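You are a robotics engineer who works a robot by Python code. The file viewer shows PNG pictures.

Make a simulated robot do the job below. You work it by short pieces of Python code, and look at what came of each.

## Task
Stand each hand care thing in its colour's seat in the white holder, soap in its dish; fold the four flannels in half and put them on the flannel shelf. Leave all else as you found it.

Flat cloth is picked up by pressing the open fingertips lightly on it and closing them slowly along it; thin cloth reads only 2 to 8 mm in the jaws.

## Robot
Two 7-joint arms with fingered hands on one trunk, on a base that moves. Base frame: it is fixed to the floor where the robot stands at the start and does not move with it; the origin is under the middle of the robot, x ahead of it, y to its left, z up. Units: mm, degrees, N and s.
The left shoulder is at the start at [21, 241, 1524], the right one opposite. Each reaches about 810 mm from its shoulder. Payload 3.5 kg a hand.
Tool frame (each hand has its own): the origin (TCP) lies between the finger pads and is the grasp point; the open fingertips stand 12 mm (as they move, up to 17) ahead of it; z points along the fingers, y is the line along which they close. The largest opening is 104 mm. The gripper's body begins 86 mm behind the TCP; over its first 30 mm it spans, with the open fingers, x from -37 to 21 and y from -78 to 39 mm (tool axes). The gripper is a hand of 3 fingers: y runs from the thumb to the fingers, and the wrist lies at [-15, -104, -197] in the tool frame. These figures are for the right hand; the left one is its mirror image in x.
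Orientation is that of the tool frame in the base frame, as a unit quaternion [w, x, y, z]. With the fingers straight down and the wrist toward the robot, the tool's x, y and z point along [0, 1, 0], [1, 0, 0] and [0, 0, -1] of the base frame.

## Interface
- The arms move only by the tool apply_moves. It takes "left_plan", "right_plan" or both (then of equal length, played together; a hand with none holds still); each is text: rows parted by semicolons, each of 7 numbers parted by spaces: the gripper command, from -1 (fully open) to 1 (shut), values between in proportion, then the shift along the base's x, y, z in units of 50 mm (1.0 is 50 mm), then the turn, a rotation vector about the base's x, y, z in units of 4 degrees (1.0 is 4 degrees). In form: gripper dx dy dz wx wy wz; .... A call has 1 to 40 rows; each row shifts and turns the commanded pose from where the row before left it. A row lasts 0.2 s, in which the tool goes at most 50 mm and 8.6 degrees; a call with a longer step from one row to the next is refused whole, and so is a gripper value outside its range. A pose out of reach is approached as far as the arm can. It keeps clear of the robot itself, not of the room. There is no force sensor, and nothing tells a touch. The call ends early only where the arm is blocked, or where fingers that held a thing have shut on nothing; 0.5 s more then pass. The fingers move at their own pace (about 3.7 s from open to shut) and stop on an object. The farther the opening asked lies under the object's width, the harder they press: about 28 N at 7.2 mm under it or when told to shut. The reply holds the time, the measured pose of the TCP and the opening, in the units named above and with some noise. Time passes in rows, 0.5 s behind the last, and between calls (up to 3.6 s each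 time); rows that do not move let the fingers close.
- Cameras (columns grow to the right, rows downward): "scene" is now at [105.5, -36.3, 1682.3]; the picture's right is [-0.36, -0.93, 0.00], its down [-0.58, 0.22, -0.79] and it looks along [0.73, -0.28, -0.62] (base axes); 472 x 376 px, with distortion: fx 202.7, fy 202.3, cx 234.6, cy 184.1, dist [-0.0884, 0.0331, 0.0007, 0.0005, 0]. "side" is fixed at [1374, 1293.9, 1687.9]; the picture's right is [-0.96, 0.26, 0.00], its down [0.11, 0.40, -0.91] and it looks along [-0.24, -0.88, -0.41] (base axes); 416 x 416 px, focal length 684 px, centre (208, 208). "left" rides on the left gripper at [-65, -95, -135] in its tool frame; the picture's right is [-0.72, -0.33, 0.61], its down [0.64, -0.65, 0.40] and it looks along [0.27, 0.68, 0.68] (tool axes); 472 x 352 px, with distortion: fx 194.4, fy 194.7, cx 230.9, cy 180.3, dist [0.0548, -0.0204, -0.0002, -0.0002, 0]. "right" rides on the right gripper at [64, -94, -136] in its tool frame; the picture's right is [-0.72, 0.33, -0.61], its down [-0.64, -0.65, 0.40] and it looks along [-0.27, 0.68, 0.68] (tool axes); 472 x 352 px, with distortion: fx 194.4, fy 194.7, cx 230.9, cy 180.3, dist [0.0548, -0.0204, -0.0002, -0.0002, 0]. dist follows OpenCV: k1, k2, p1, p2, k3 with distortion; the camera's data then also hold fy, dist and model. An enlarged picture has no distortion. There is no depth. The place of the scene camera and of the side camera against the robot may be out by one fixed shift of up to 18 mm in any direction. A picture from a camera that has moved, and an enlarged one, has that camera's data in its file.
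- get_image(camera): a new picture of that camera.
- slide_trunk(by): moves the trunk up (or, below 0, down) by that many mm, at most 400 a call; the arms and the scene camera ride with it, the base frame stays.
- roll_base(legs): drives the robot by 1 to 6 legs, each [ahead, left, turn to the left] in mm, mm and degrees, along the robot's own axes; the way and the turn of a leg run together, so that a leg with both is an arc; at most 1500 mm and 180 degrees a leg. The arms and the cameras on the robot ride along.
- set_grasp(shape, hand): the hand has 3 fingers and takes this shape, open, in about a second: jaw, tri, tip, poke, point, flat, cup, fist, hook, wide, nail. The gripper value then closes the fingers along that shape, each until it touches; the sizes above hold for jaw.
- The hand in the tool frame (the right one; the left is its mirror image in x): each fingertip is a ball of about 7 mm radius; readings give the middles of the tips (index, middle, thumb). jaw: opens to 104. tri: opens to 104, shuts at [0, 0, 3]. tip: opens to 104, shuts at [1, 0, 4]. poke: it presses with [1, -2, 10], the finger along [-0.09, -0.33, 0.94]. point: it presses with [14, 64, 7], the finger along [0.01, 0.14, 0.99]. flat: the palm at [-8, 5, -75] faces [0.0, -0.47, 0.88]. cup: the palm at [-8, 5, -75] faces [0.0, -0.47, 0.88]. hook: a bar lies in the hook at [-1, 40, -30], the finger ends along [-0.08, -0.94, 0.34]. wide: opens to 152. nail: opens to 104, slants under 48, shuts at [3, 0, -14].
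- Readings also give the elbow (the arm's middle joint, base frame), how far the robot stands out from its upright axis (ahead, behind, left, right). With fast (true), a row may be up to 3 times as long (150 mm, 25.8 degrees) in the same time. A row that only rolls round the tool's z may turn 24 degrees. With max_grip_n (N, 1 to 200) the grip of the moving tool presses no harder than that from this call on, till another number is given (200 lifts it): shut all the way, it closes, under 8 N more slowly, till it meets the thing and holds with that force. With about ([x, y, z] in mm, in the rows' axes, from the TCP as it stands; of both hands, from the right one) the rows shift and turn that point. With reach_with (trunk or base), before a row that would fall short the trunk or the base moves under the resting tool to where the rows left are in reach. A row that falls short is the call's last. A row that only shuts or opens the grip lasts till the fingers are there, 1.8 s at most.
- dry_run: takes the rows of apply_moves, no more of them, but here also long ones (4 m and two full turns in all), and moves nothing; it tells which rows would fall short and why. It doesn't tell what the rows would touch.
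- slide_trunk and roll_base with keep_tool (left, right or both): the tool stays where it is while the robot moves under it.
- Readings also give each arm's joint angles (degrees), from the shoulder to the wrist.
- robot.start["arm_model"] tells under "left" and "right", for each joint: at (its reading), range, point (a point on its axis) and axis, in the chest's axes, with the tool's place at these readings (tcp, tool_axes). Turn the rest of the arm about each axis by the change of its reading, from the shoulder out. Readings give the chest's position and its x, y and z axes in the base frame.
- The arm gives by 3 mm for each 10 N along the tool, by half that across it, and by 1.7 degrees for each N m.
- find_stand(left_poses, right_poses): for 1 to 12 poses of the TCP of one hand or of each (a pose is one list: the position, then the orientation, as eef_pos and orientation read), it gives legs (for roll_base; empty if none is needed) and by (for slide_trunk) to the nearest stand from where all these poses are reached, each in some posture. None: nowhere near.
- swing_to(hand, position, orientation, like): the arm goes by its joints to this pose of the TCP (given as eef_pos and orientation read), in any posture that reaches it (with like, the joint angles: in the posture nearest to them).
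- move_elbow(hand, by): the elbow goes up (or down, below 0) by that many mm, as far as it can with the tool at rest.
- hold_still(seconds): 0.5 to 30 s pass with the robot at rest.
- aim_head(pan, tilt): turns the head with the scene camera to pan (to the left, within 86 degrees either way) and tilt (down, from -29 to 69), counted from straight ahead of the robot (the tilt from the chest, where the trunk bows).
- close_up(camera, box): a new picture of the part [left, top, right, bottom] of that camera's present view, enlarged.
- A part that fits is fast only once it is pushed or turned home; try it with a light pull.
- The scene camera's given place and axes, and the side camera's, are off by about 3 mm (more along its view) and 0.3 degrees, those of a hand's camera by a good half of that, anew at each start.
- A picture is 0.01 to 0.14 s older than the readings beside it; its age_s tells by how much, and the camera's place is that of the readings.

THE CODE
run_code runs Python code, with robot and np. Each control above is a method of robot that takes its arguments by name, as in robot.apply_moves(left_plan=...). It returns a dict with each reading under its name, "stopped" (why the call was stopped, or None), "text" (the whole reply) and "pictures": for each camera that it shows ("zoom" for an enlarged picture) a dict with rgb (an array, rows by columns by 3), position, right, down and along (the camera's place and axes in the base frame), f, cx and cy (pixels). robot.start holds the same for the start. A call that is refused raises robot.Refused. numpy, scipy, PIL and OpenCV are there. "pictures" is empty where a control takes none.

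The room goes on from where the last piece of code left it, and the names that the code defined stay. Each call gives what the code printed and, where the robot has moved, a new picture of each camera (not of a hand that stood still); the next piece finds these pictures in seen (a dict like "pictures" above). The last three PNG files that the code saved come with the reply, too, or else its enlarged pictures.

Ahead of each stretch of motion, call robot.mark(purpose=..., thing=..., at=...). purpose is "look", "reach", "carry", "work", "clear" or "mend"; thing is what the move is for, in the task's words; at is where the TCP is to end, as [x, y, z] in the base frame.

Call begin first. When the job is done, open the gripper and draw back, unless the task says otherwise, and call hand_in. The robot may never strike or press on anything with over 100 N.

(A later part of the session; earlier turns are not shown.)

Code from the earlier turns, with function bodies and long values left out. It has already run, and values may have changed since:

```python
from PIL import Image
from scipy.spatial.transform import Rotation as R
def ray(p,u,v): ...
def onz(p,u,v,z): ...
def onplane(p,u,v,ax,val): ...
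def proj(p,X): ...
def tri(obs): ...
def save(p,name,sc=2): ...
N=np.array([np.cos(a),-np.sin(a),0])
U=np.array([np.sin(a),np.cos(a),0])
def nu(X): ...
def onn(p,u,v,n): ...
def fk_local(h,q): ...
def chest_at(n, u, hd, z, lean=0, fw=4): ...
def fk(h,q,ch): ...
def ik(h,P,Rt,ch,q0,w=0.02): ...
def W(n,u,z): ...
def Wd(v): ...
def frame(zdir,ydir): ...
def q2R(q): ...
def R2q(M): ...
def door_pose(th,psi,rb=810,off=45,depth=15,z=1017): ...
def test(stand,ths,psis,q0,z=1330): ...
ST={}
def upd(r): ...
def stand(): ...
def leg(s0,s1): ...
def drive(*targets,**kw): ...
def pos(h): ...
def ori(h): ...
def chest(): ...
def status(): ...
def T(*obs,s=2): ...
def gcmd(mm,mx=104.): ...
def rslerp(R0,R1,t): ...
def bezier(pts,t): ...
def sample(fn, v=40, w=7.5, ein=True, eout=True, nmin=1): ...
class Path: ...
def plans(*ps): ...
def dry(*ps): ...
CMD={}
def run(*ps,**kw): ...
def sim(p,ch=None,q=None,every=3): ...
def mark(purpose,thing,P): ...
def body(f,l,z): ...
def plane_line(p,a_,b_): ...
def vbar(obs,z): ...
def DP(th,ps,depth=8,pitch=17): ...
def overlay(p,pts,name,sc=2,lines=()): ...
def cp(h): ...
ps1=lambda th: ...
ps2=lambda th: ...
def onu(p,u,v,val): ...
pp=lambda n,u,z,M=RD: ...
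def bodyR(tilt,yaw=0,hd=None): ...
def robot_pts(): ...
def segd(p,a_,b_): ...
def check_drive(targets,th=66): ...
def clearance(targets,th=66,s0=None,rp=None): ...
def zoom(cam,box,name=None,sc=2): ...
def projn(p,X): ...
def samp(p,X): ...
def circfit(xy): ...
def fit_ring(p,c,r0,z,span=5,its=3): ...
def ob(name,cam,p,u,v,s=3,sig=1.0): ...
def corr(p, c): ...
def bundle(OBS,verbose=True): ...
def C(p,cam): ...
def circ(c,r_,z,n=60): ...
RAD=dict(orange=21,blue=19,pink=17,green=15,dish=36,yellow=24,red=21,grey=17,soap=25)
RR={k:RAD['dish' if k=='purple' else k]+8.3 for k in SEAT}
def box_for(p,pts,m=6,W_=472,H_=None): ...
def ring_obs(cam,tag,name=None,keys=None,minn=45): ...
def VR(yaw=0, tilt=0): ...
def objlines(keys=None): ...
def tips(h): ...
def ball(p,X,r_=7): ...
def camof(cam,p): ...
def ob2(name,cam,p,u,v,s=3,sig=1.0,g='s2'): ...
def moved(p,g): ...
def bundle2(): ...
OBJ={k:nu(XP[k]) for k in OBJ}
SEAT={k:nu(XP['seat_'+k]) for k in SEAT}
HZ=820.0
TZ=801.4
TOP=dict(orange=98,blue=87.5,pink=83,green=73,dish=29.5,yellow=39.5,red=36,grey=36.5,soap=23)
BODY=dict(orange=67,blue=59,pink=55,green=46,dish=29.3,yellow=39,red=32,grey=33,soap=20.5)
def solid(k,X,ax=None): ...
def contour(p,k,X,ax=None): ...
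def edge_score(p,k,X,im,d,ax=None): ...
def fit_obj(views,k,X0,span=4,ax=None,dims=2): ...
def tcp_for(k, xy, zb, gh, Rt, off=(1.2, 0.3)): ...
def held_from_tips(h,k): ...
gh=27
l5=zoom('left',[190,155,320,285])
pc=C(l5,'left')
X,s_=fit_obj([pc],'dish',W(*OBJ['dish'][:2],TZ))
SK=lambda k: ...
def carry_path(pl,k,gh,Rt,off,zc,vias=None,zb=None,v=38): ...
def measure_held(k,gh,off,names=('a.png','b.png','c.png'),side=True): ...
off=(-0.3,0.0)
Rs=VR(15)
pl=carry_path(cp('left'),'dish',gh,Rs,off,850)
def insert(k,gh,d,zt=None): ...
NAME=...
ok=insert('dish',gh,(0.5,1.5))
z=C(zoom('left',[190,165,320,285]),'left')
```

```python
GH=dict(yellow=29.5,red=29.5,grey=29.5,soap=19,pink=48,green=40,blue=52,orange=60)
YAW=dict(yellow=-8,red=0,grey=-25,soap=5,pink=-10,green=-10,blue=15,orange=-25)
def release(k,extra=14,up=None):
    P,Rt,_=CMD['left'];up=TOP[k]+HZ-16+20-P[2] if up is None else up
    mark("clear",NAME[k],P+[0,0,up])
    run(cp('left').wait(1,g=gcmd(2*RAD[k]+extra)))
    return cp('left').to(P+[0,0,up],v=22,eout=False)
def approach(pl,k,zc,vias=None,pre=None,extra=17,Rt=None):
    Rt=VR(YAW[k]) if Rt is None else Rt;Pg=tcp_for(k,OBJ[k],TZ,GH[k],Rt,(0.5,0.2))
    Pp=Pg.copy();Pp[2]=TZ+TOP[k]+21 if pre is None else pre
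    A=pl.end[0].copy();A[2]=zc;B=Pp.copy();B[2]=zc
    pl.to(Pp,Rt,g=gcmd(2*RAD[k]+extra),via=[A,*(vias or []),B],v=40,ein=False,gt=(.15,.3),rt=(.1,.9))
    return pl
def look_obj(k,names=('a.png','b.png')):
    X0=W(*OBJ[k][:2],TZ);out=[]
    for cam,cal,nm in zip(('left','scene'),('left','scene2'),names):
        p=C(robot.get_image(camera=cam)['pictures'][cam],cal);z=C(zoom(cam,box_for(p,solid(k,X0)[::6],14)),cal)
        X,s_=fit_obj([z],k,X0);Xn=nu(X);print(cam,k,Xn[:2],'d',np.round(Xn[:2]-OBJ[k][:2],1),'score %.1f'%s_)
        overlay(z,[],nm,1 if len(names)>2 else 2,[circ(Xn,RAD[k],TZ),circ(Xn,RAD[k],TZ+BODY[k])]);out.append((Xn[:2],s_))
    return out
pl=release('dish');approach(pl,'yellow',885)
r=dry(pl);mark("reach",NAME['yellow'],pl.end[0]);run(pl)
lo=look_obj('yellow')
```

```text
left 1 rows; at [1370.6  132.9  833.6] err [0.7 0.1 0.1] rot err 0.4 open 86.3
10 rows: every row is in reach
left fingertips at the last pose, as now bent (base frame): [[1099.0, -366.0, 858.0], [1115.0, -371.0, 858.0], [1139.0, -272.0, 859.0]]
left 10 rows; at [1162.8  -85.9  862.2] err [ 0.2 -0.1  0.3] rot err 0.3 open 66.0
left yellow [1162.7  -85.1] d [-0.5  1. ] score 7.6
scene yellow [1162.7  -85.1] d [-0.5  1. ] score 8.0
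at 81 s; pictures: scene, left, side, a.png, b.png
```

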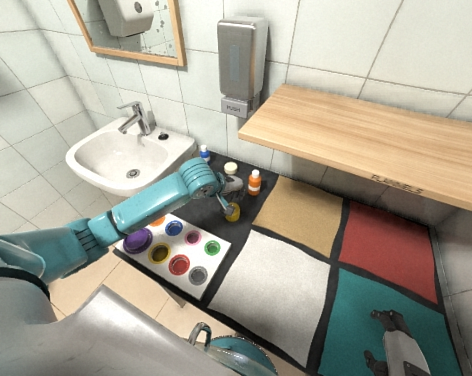

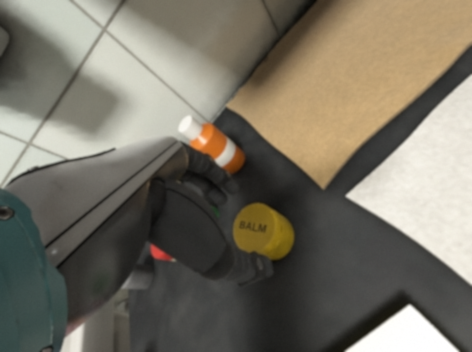

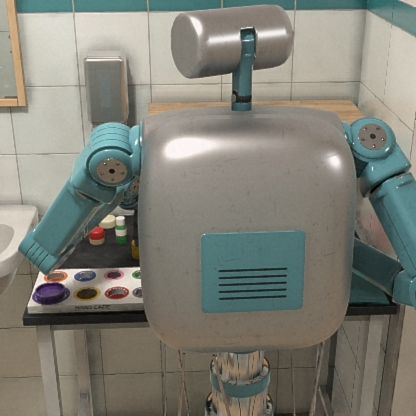

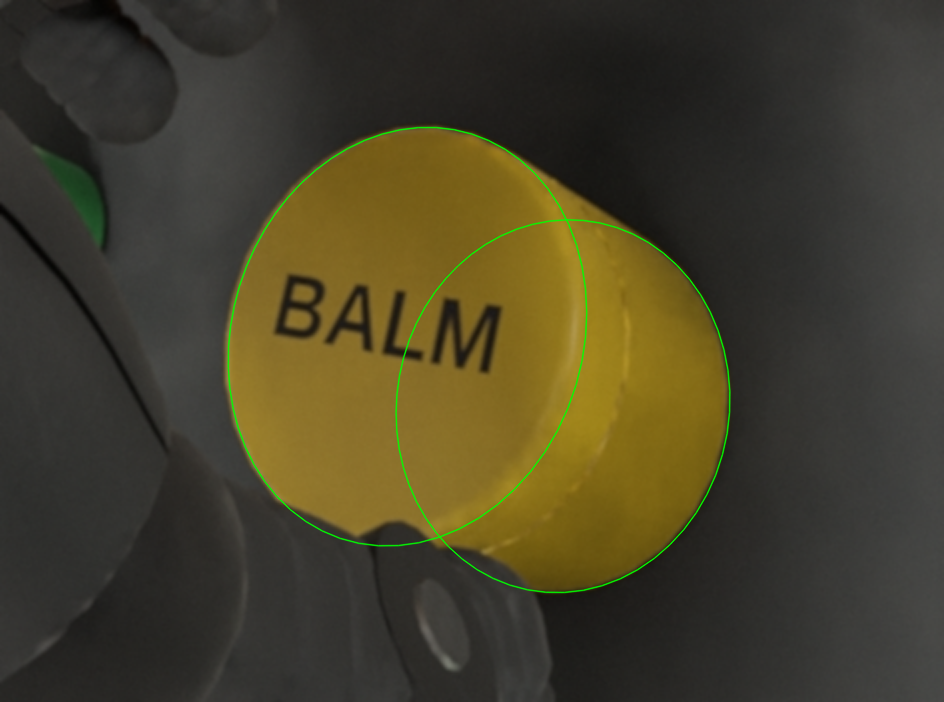

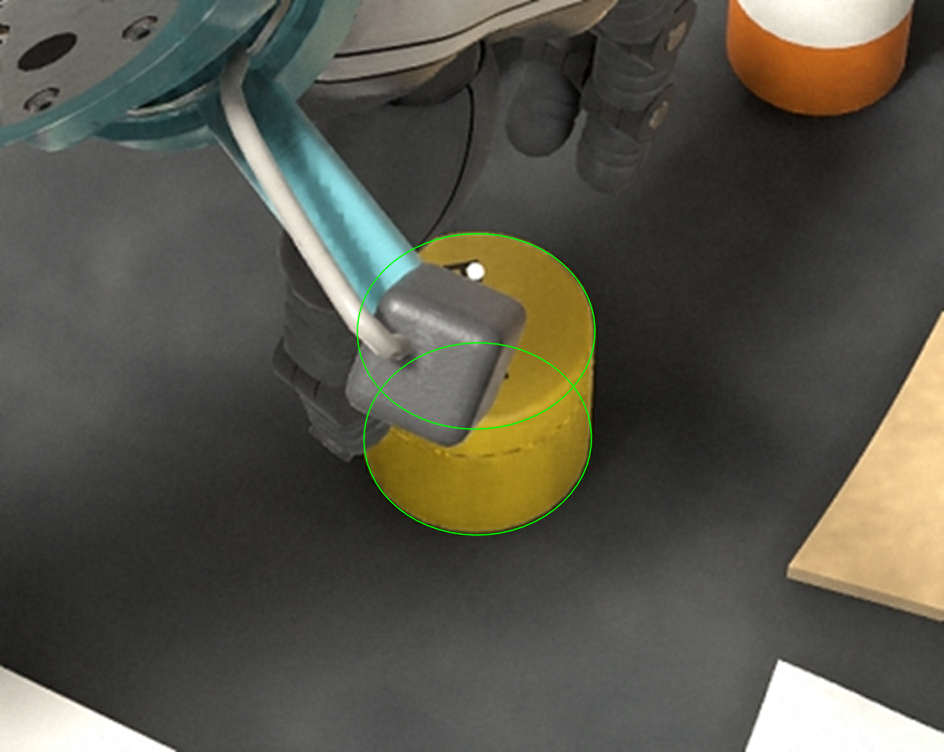

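```python
def grasp(k,xy):
    OBJ[k][:2]=xy;Rt=CMD['left'][1];Pg=tcp_for(k,xy,TZ,GH[k],Rt,(0.5,0.2))
    mark("reach",NAME[k],Pg)
    run(cp('left').to(Pg,v=18).wait(1,g=1),max_grip_n=10)
    if abs(ST['left_opening']-(2*RAD[k]-4))>5: print('odd opening');return None
    X0=W(xy[0],xy[1],TZ);p=C(robot.get_image(camera='left')['pictures']['left'],'left');z=C(zoom('left',box_for(p,solid(k,X0)[::6],14)),'left')
    X,s_=fit_obj([z],k,X0);o=ori('left').T@(X-pos('left'));print('in hand',o,'score %.1f'%s_,'tips',held_from_tips('left',k))
    return (o[0],o[1]) if np.linalg.norm(o[:2])<4 else (0.5,0.2)
def carry(k,off,yaw,zc=850,vias=None):
    pl=carry_path(cp('left'),k,GH[k],VR(yaw),off,zc,vias)
    r=dry(pl)
    if not r['text'].startswith('every'): return None
    mark("carry",NAME[k],pl.end[0]);run(pl)
    return measure_held(k,GH[k],off)
off=grasp('yellow',lo[0][0])
if off: m=carry('yellow',off,0)
```

```text
left 3 rows; at [1162.3  -85.   830.7] err [ 0.2 -0.2 -0.2] rot err 0.2 open 38.0
odd opening
at 83 s; pictures: scene, left, side
```

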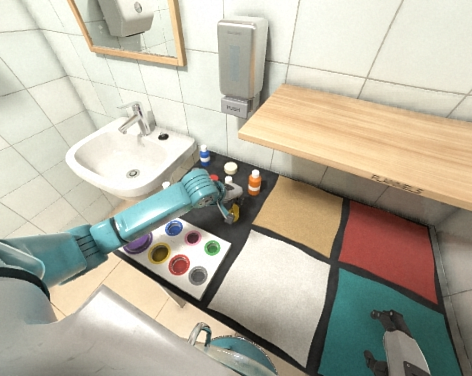

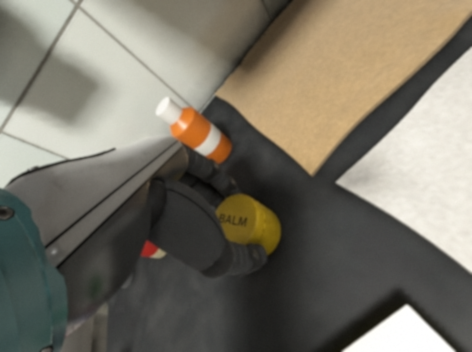

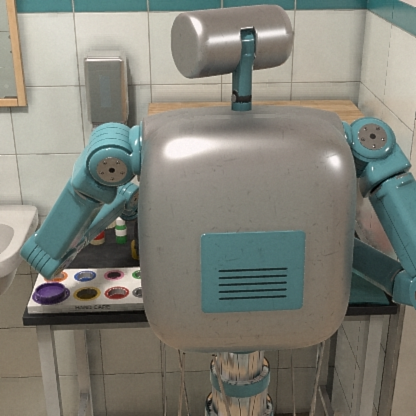

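```python
print(ST['left_fingertips'],held_from_tips('left','yellow'))
k='yellow';X0=W(*OBJ[k][:2],TZ)
z=C(zoom('left',[190,160,310,270]),'left');X,s_=fit_obj([z],k,X0);print(nu(X),s_,ori('left').T@(X-pos('left')))
overlay(z,[],'a.png',2,[circ(nu(X),24,TZ),circ(nu(X),24,TZ+39)]+[ball(z,Y) for Y in tips('left')])
z=C(zoom('scene',[205,180,260,232]),'scene2');overlay(z,[],'b.png',2,[circ(nu(X),24,TZ),circ(nu(X),24,TZ+39)]+[ball(z,Y) for Y in tips('left')])
```

```text
[[-6.0, 25.6, 4.7], [10.8, 24.3, 4.4], [0.4, -31.4, 2.6]] [ 0.3 -2.6 28.8]
[1163.2  -82.1  801.4] 6.180267832186809 [ 0.4 -2.9 29.3]
at 83 s; pictures: a.png, b.png
```

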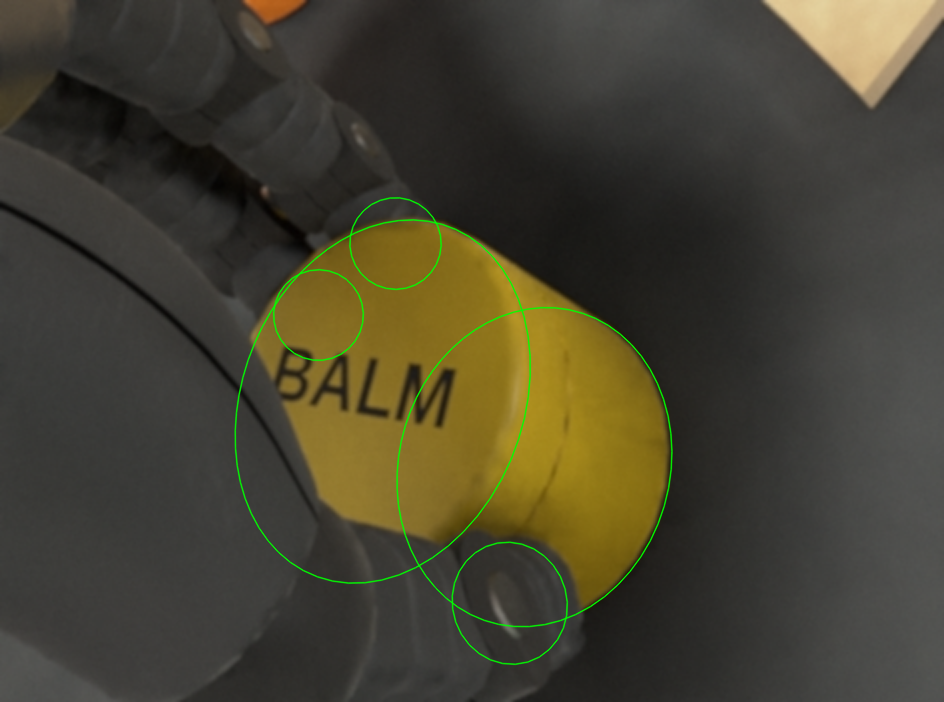

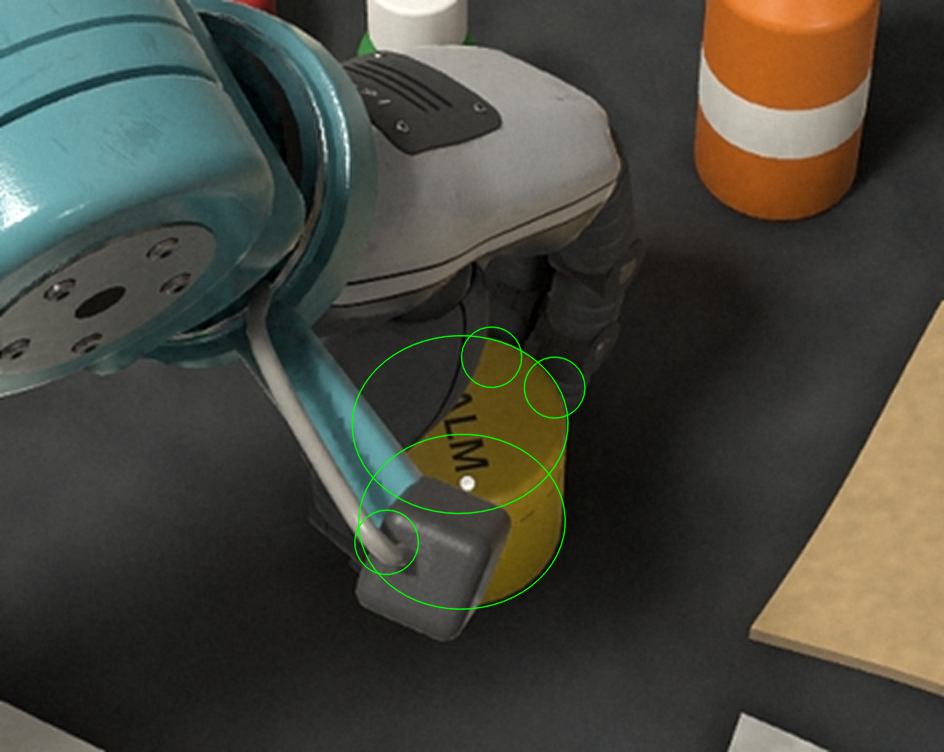

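```python
def grasp(k,xy):
    OBJ[k][:2]=xy;Rt=CMD['left'][1];Pg=tcp_for(k,xy,TZ,GH[k],Rt,(0.5,-0.8))
    mark("reach",NAME[k],Pg)
    run(cp('left').to(Pg,v=18).wait(1,g=1),max_grip_n=10)
    t=held_from_tips('left',k)
    X0=pos('left')+ori('left')[:,:2]@t[:2];X0[2]=TZ
    p=C(robot.get_image(camera='left')['pictures']['left'],'left');z=C(zoom('left',box_for(p,solid(k,X0)[::6],14)),'left')
    X,s_=fit_obj([z],k,X0);o=ori('left').T@(X-pos('left'));print('in hand',o,'score %.1f'%s_,'tips',t,ST['left_fingertips'])
    if abs(t[2]-(RAD[k]+5))>2.5 or np.linalg.norm(o[:2]-t[:2])>4:
        print('odd grip');overlay(z,[],'a.png',2,[circ(nu(X),RAD[k],TZ),circ(nu(X),RAD[k],TZ+BODY[k])]);return None
    return (o[0],o[1])
off=(0.35,-2.8);m=carry('yellow',off,0)
```

```text
9 rows: every row is in reach
left fingertips at the last pose, as now bent (base frame): [[1274.0, -156.0, 851.0], [1291.0, -159.0, 851.0], [1292.0, -103.0, 852.0]]
left 9 rows; at [1285.3  132.3  855.3] err [ 0.5  0.  -0.2] rot err 0.3 open 38.5
left thing-seat [1.1 0.3] score 5.9 ring None
scene thing-seat [1.6 0.3] score 8.0 ring None
side thing-seat [ 1.6 -0.2] score 7.3 ring None
tips [ 0.3 -2.6 28.8] -> thing-seat [ 0.5 -0.2] bottom z 825.8
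at 86 s; pictures: scene, left, side, a.png, b.png, c.png
```

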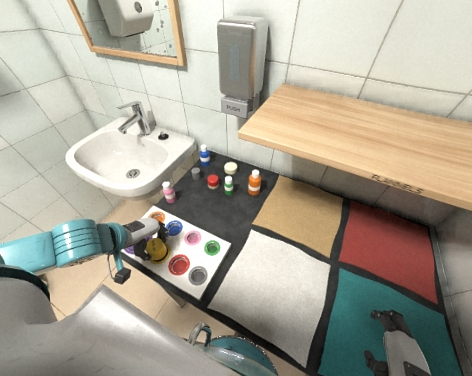

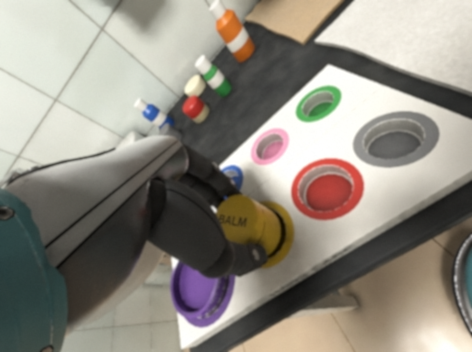

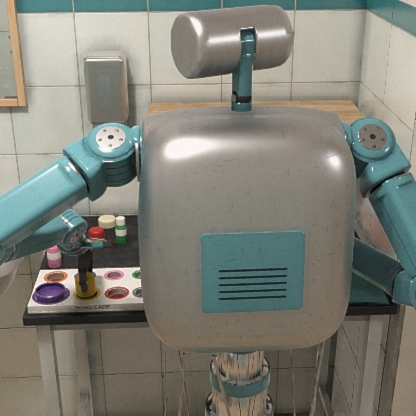

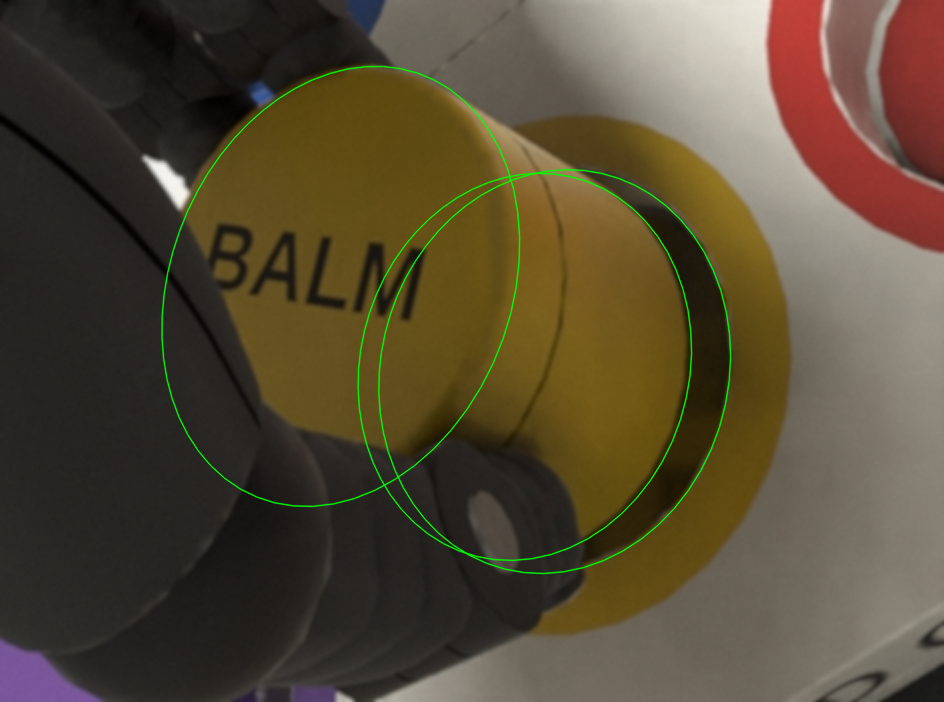

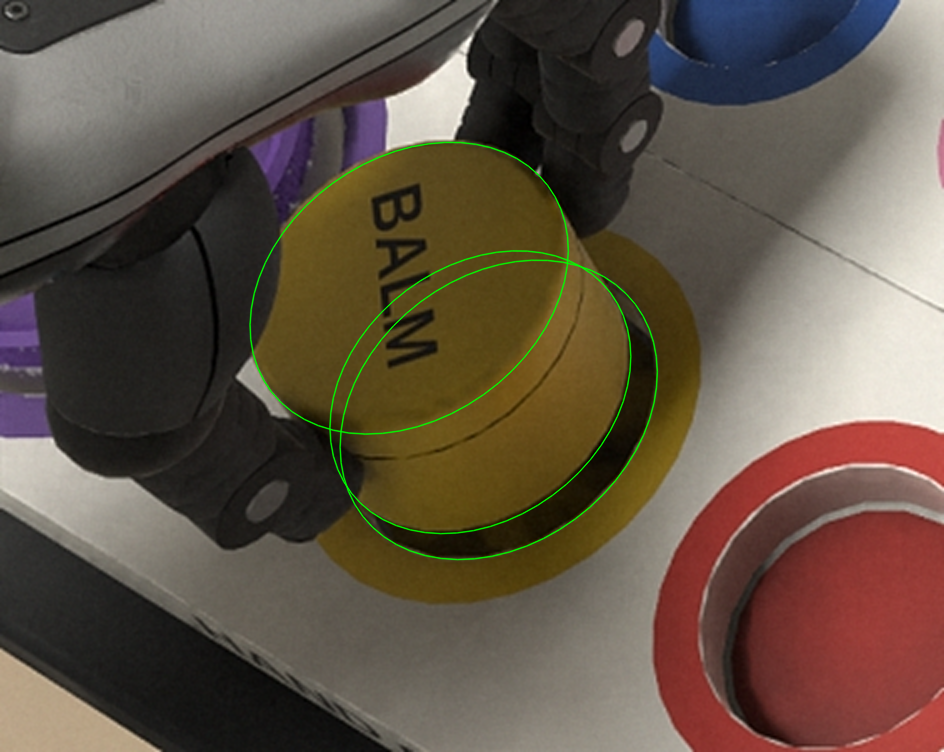

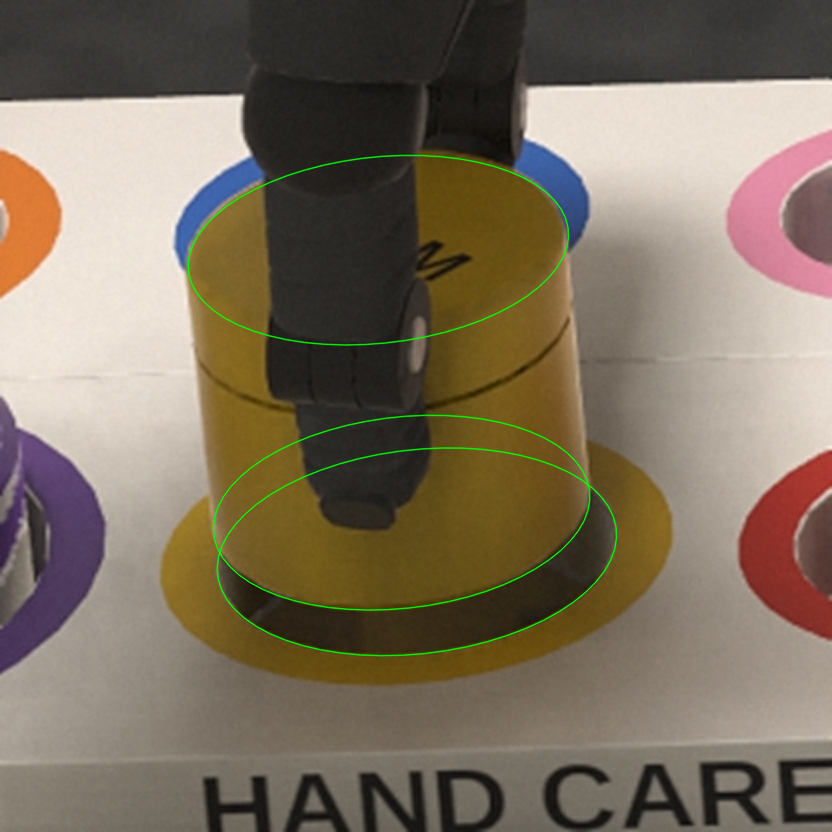

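```python
def seated(k,name='c.png'):
    # compare the thing's outline with a seated one
    X0=W(*SEAT[SK(k)][:2],HZ-16);res=[]
    for cam,cal in(('side','side'),('scene','scene2')):
        p=C(robot.get_image(camera=cam)['pictures'][cam],cal);b=box_for(p,solid(k,X0)[::6],8);z=C(zoom(cam,b),cal)
        overlay(z,[],'_t.png',1,[circ(SEAT[SK(k)],RAD[k],HZ-16+BODY[k])]);res.append(np.array(Image.open('_t.png'))[:376])
    import os;os.remove('_t.png');Image.fromarray(np.hstack(res)).save(name)
if insert('yellow',GH['yellow'],(1.4,0.2)):
    pl=release('yellow');approach(pl,'red',880)
    r=dry(pl);mark("reach",NAME['red'],pl.end[0]);run(pl)
    lo=look_obj('red');seated('yellow')
```

```text
left 5 rows; at [1283.6  132.   835. ] err [ 0.3 -0.1  1.2] rot err 0.3 open 38.7
[[-6.0, 25.6, 4.7], [10.3, 24.4, 4.1], [0.4, -31.4, 2.6]]
at 87 s; pictures: scene, left, side
```

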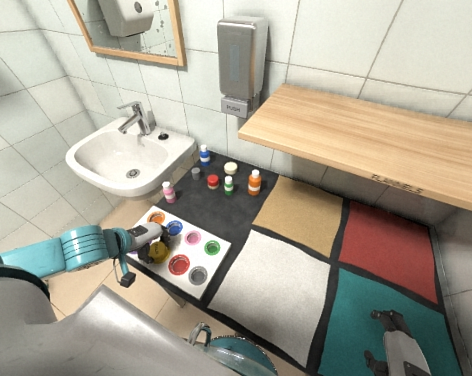

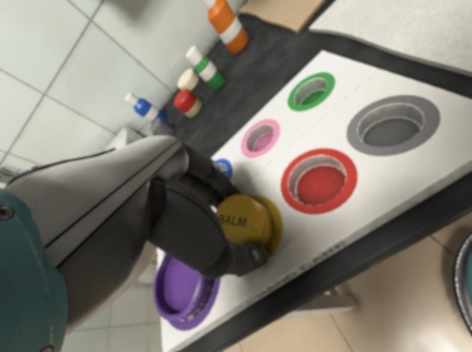

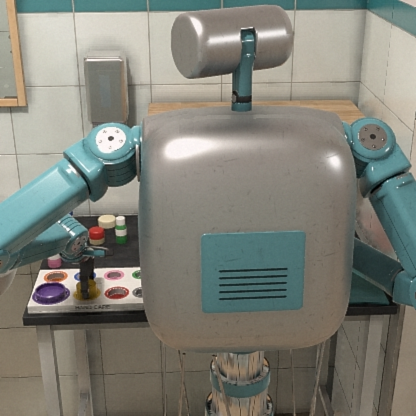

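```python
FZ=805.0
def insert(k,gh,d,zt=None):
    P0,Rt,_=CMD['left'];P1=P0-W(d[0],d[1],0)-[0,0,3]
    zt=max(FZ+gh+0.3,HZ+14.5) if zt is None else zt
    P2=P1.copy();P2[2]=zt
    mark("carry",NAME[k],P2)
    run(cp('left').to(P1,v=5,eout=False).to(P2,v=6,ein=False))
    e=nu(pos('left')-P2);rot=np.degrees(R.from_matrix(ori('left')@Rt.T).magnitude());print(ST['left_fingertips'])
    # the thing must have gone down with the hand
    X0=W(*SEAT[SK(k)][:2],pos('left')[2]-gh);p=C(robot.get_image(camera='left')['pictures']['left'],'left');z=C(zoom('left',box_for(p,solid(k,X0)[::6],14)),'left')
    X,s_=fit_obj([z],k,X0,span=5);dd=nu(X)[:2]-SEAT[SK(k)][:2];print('in seat off',dd,'score %.1f'%s_)
    overlay(z,[],'a.png',2,[circ(nu(X),RAD[k],X0[2]+BODY[k])])
    return e[2]<1.8 and rot<1.0 and np.linalg.norm(dd)<3.2
pl=release('yellow');approach(pl,'red',880)
r=dry(pl);mark("reach",NAME['red'],pl.end[0]);run(pl)
lo=look_obj('red');seated('yellow')
```

```text
left 1 rows; at [1283.7  132.4  833.9] err [0.3 0.3 0.1] rot err 0.2 open 60.1
11 rows: every row is in reach
left fingertips at the last pose, as now bent (base frame): [[1212.0, -472.0, 854.0], [1229.0, -475.0, 854.0], [1234.0, -398.0, 855.0]]
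left 11 rows; at [1288.9 -176.4  858.3] err [ 0.8  0.2 -0.1] rot err 0.3 open 60.1
left red [1288.3 -175.7] d [-0.2  1. ] score 7.4
scene red [1288.3 -175.5] d [-0.2  1.3] score 6.9
at 91 s; pictures: scene, left, side, a.png, b.png, c.png
```

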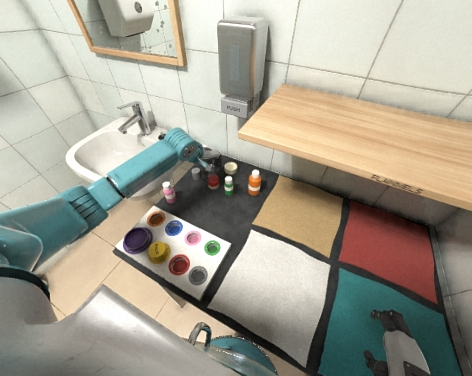

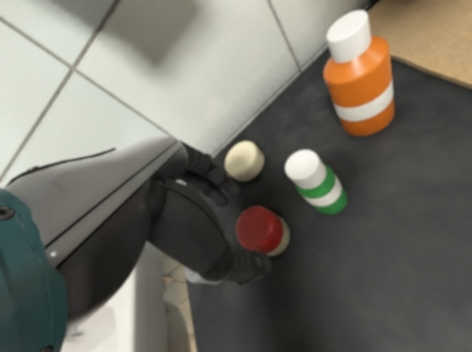

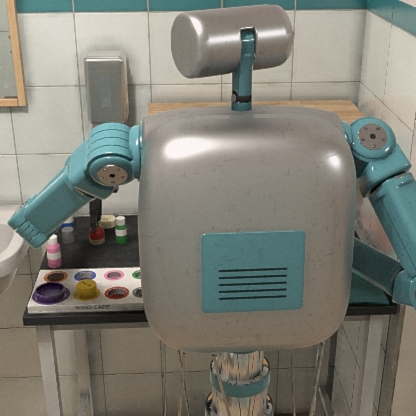

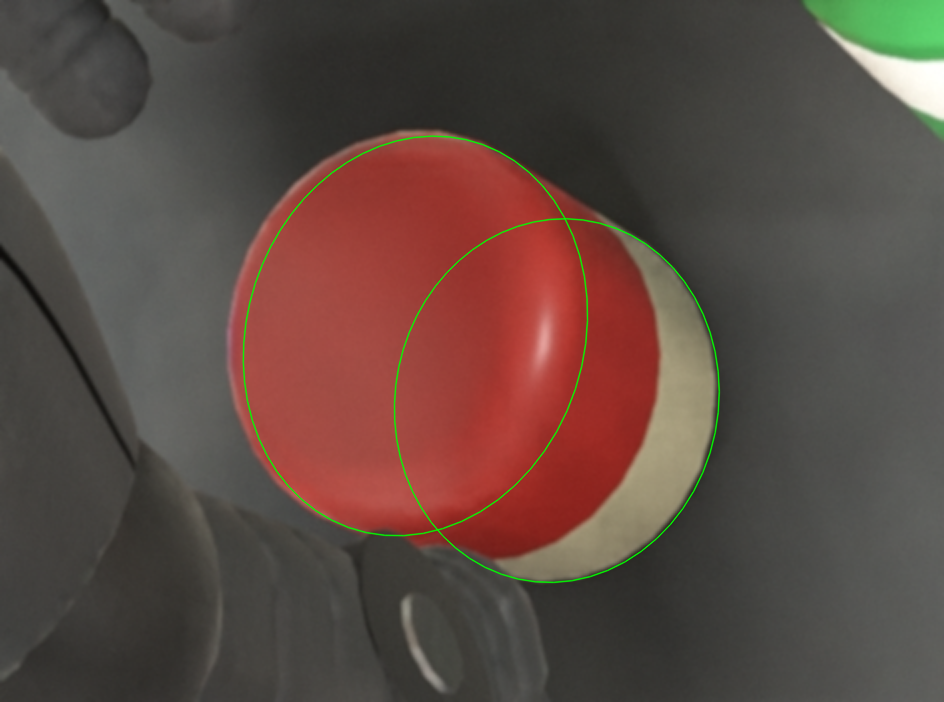

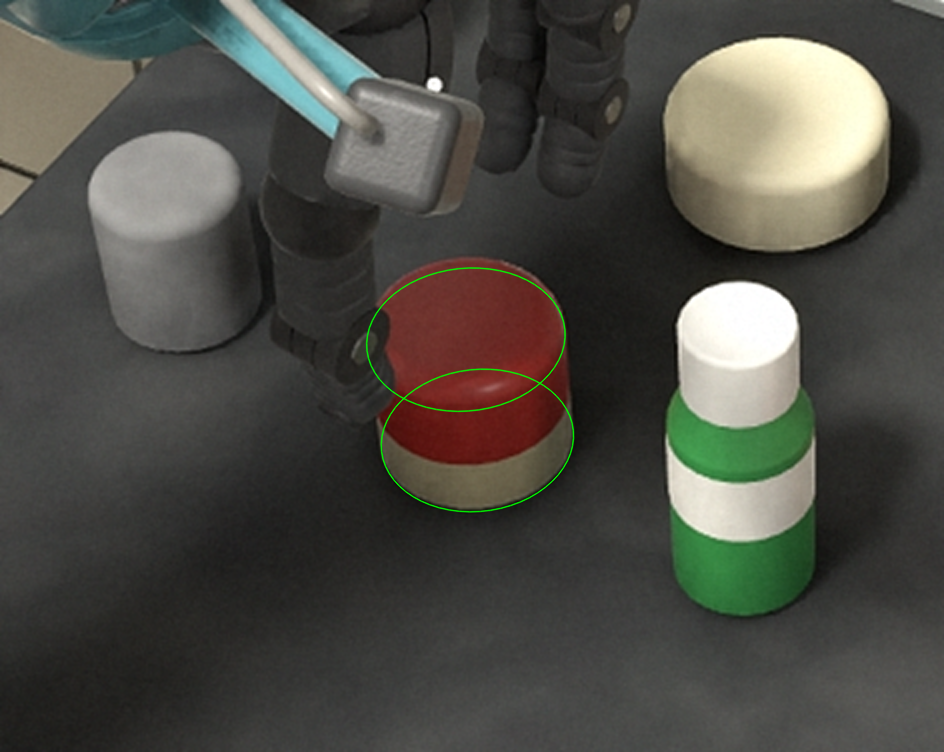

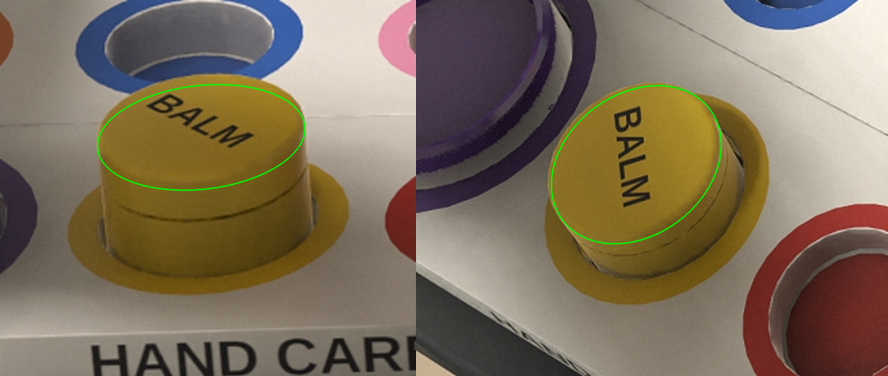

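```python
off=grasp('red',lo[0][0])
if off: m=carry('red',off,-12,zc=850)
```

```text
left 3 rows; at [1288.2 -176.6  831. ] err [ 0.4 -0.1  0.1] rot err 0.1 open 32.5
in hand [-0.1 -1.7 29.6] score 6.5 tips [ 1.4 -0.7 25.9] [[-7.0, 23.8, 3.7], [11.7, 23.1, 4.5], [0.0, -26.5, 2.9]]
11 rows: left hand would fall short: row 9, 10 (row 9: joint 4 at its end (1 is at the shoulder); short by 4.0 mm and 0.0 degrees; the last pose is in reach with the trunk moved by 50.0 mm; with reach_with the robot looks for a place from which the rows are in reach)
left fingertips at the last pose, as now bent (base frame): [[1201.0, -136.0, 851.0], [1218.0, -142.0, 851.0], [1227.0, -93.0, 852.0]]
at 94 s; pictures: scene, left, side, 173_zoom.png
```

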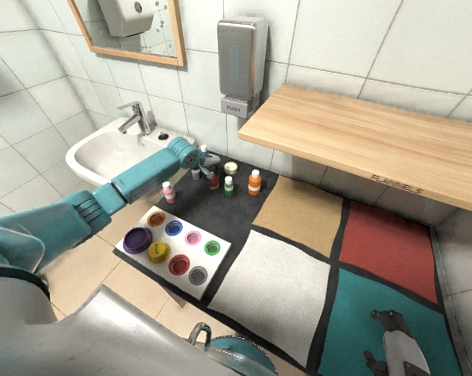

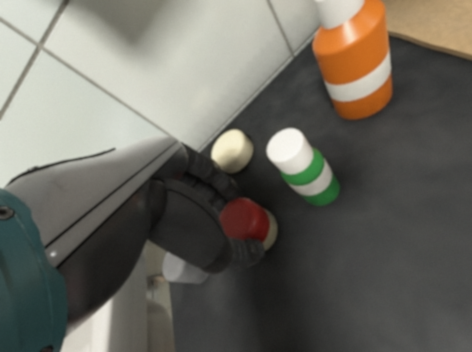

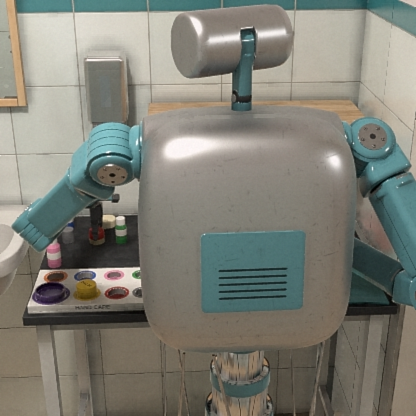

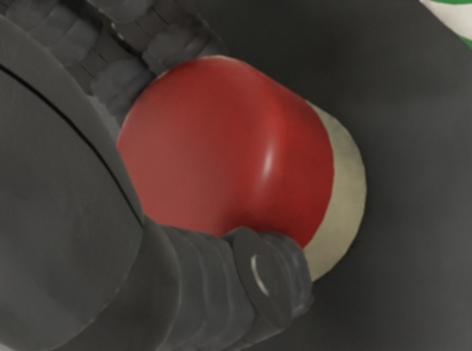

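```python
m=carry('red',off,-32,zc=836,vias=[W(1270,-20,875)])
```

```text
11 rows: every row is in reach
left fingertips at the last pose, as now bent (base frame): [[1194.0, -129.0, 851.0], [1208.0, -140.0, 851.0], [1234.0, -97.0, 852.0]]
left 11 rows; at [1214.5  134.5  855.5] err [1.3 0.2 0. ] rot err 0.2 open 33.8
left thing-seat [1.6 1.2] score 6.2 ring None
scene thing-seat [1.3 0.2] score 7.6 ring None
side thing-seat [1.3 0.4] score 5.3 ring None
tips [ 1.  -1.1 25.4] -> thing-seat [ 2.  -0.9] bottom z 826.0
at 97 s; pictures: scene, left, side, a.png, b.png, c.png
```

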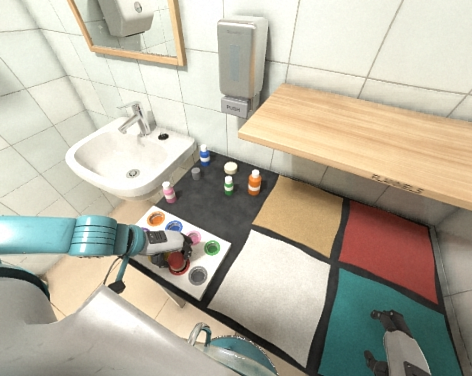

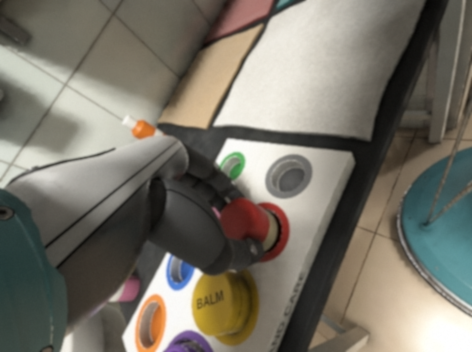

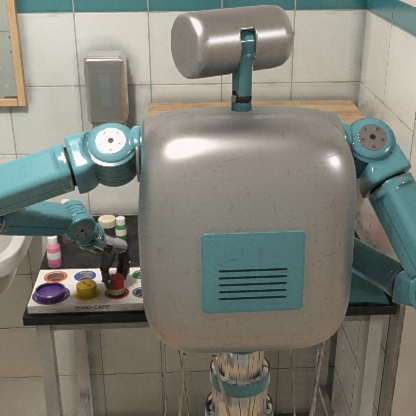

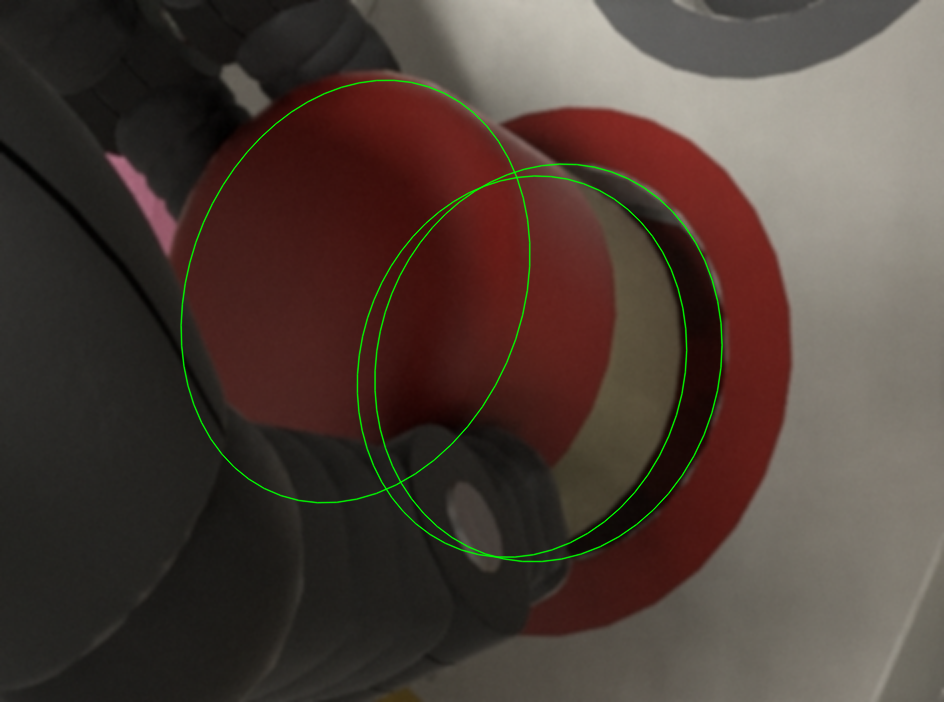

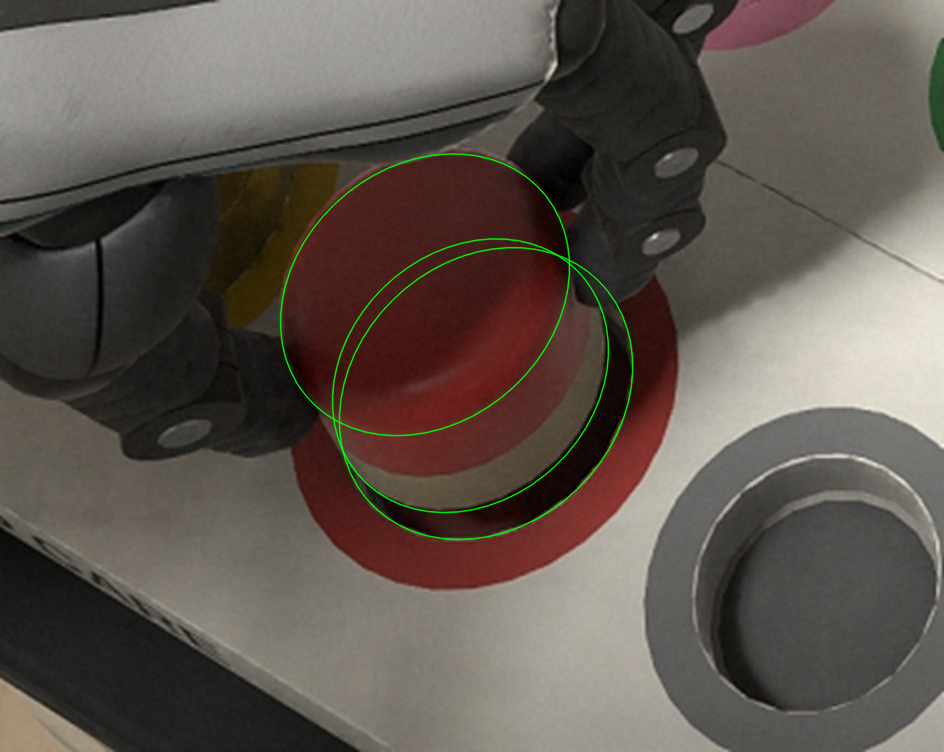

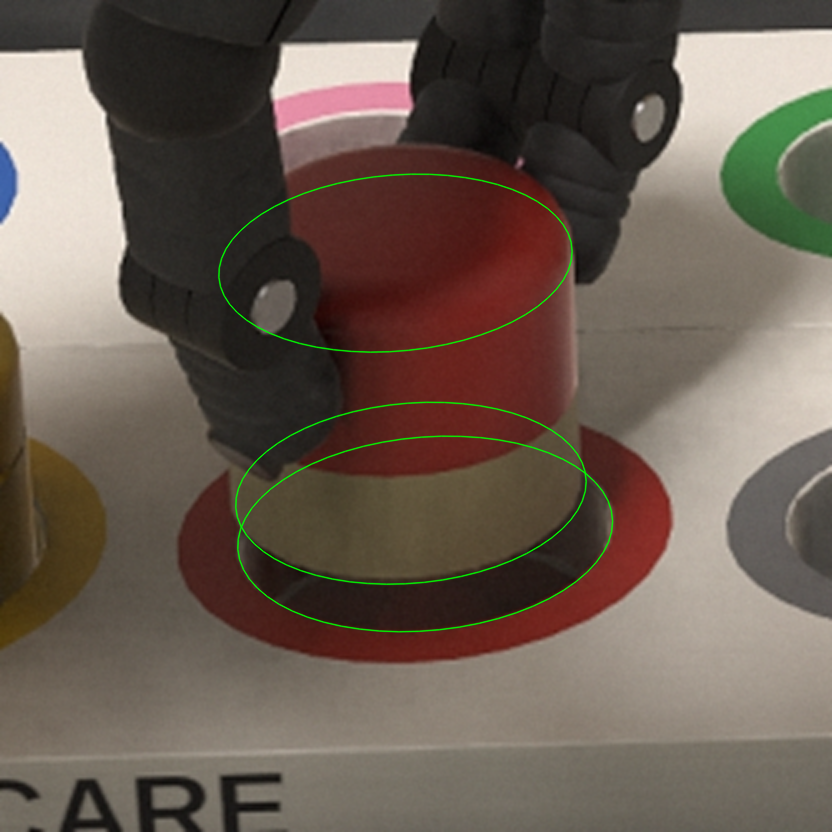

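```python
def hand_spheres(h,op):
    sx=1 if h=='right' else -1;o=op/2+7;S=[]
    for x in(6,-11):
        S+=[(x,o,4,8),(x*1.2,o+11,-14,10),(x*1.3,max(o+16,44),-36,11),(x*1.3,42,-60,12),(x*1.3,30,-85,16)]
    S+=[(0,-o,5,9),(0,-o-8,-15,11),(0,min(-o-8,-35),-42,14),(0,-40,-70,17),(0,-45,-95,22),(-8,0,-105,32),(-15,-65,-145,45),(-15,-104,-197,55),(64,-94,-136,22)]
    S=np.array(S,float);S[:,0]*=sx;return S
def cyl_list():
    L={}
    for k in OBJ:
        c,zb=(SEAT[SK(k)][:2],FZ) if k in PLACED and k!='soap' else ((SEAT['purple'][:2],FZ+18) if k in PLACED else (OBJ[k][:2],TZ))
        if k in('orange','blue','pink','green'): L[k]=(c,RAD[k],zb+BODY[k]+4);L[k+'cap']=(c,11.5,zb+TOP[k])
        else: L[k]=(c,RAD[k],zb+TOP[k])
    return L
BOX={'shelf':([555,-352,1120],[1135,-59,1148]),'disp':([1200,-352,1058],[1305,-235,1350]),'wall':([0,-900,0],[3000,-350,3000]),'sidewall':([0,-400,0],[535,215,3000])}
def path_clear(p,skip=(),held=None,thr=14):
    best={};L=[(p.P0,p.R0,p.g0)]+p.L;op=ST[p.h+'_opening']
    for (P0,R0,g0),(P1,R1,g1) in zip(L[:-1],L[1:]):
        tgt=(1-g1)*52
        if held: op=2*RAD[held]
        else: op+=np.clip(tgt-op,-5.6,5.6)
        for t in(.33,.66,1):
            P=P0+(P1-P0)*t;Rm=rslerp(R0,R1,t);S=hand_spheres(p.h,op);X=P+S[:,:3]@Rm.T;rr=S[:,3]
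            if held:
                ring=np.array([P+[RAD[held]*np.cos(a_),RAD[held]*np.sin(a_),-GH.get(held,27)] for a_ in np.linspace(0,6.28,12)]);X=np.vstack([X,ring]);rr=np.r_[rr,np.zeros(12)]
            X=np.c_[X@N,X@U,X[:,2]]
            for k,(c,r_,zt) in cyl_list().items():
                if k.replace('cap','') in skip or k.replace('cap','')==held: continue
                dr=np.linalg.norm(X[:,:2]-c,axis=1)-r_;dz=X[:,2]-zt
                d=np.where((dr<0)&(dz<0),np.maximum(dr,dz),np.hypot(np.maximum(dr,0),np.maximum(dz,0)))-rr;best[k]=min(best.get(k,1e9),d.min())
            for k,(lo_,hi_) in BOX.items():
                d=np.linalg.norm(np.maximum(np.maximum(np.array(lo_)-X,X-np.array(hi_)),0),axis=1)-rr;best[k]=min(best.get(k,1e9),d.min())
    print('clearance',{k:round(v) for k,v in best.items() if v<thr+16});return min(best.values())
PLACED={'dish','yellow'}
if insert('red',GH['red'],(0.9,0.2)):
    PLACED.add('red')
    pl=release('red');approach(pl,'grey',880,vias=[W(1270,-20,890),W(1290,-170,890)],extra=15)
    c=path_clear(pl,skip=('red',));r=dry(pl)
    if c>4 and r['text'].startswith('every'):
        mark("reach",NAME['grey'],pl.end[0]);run(pl)
        lo=look_obj('grey');seated('red')
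```

```text
left 5 rows; at [1213.5  134.7  835.6] err [1.3 0.6 0.8] rot err 0.2 open 33.3
[[-6.1, 23.3, 3.5], [11.2, 22.2, 3.8], [-1.2, -27.0, 3.2]]
in seat off [-0.5  2.8] score 5.0
left 1 rows; at [1213.6  134.7  834.6] err [ 1.4  0.6 -0.2] rot err 0.2 open 54.6
clearance {'blue': 18, 'bluecap': 20, 'grey': 13, 'yellow': 22}
13 rows: every row is in reach
left fingertips at the last pose, as now bent (base frame): [[1278.0, -484.0, 855.0], [1291.0, -494.0, 855.0], [1325.0, -430.0, 856.0]]
left 13 rows; at [1370.1 -182.8  858.4] err [ 1.4  0.7 -0.5] rot err 0.2 open 48.9
left grey [1369.1 -184.4] d [ 0.  -0.5] score 6.2
scene grey [1370.1 -183.9] d [1. 0.] score 6.4
at 103 s; pictures: scene, left, side, a.png, b.png, c.png
```

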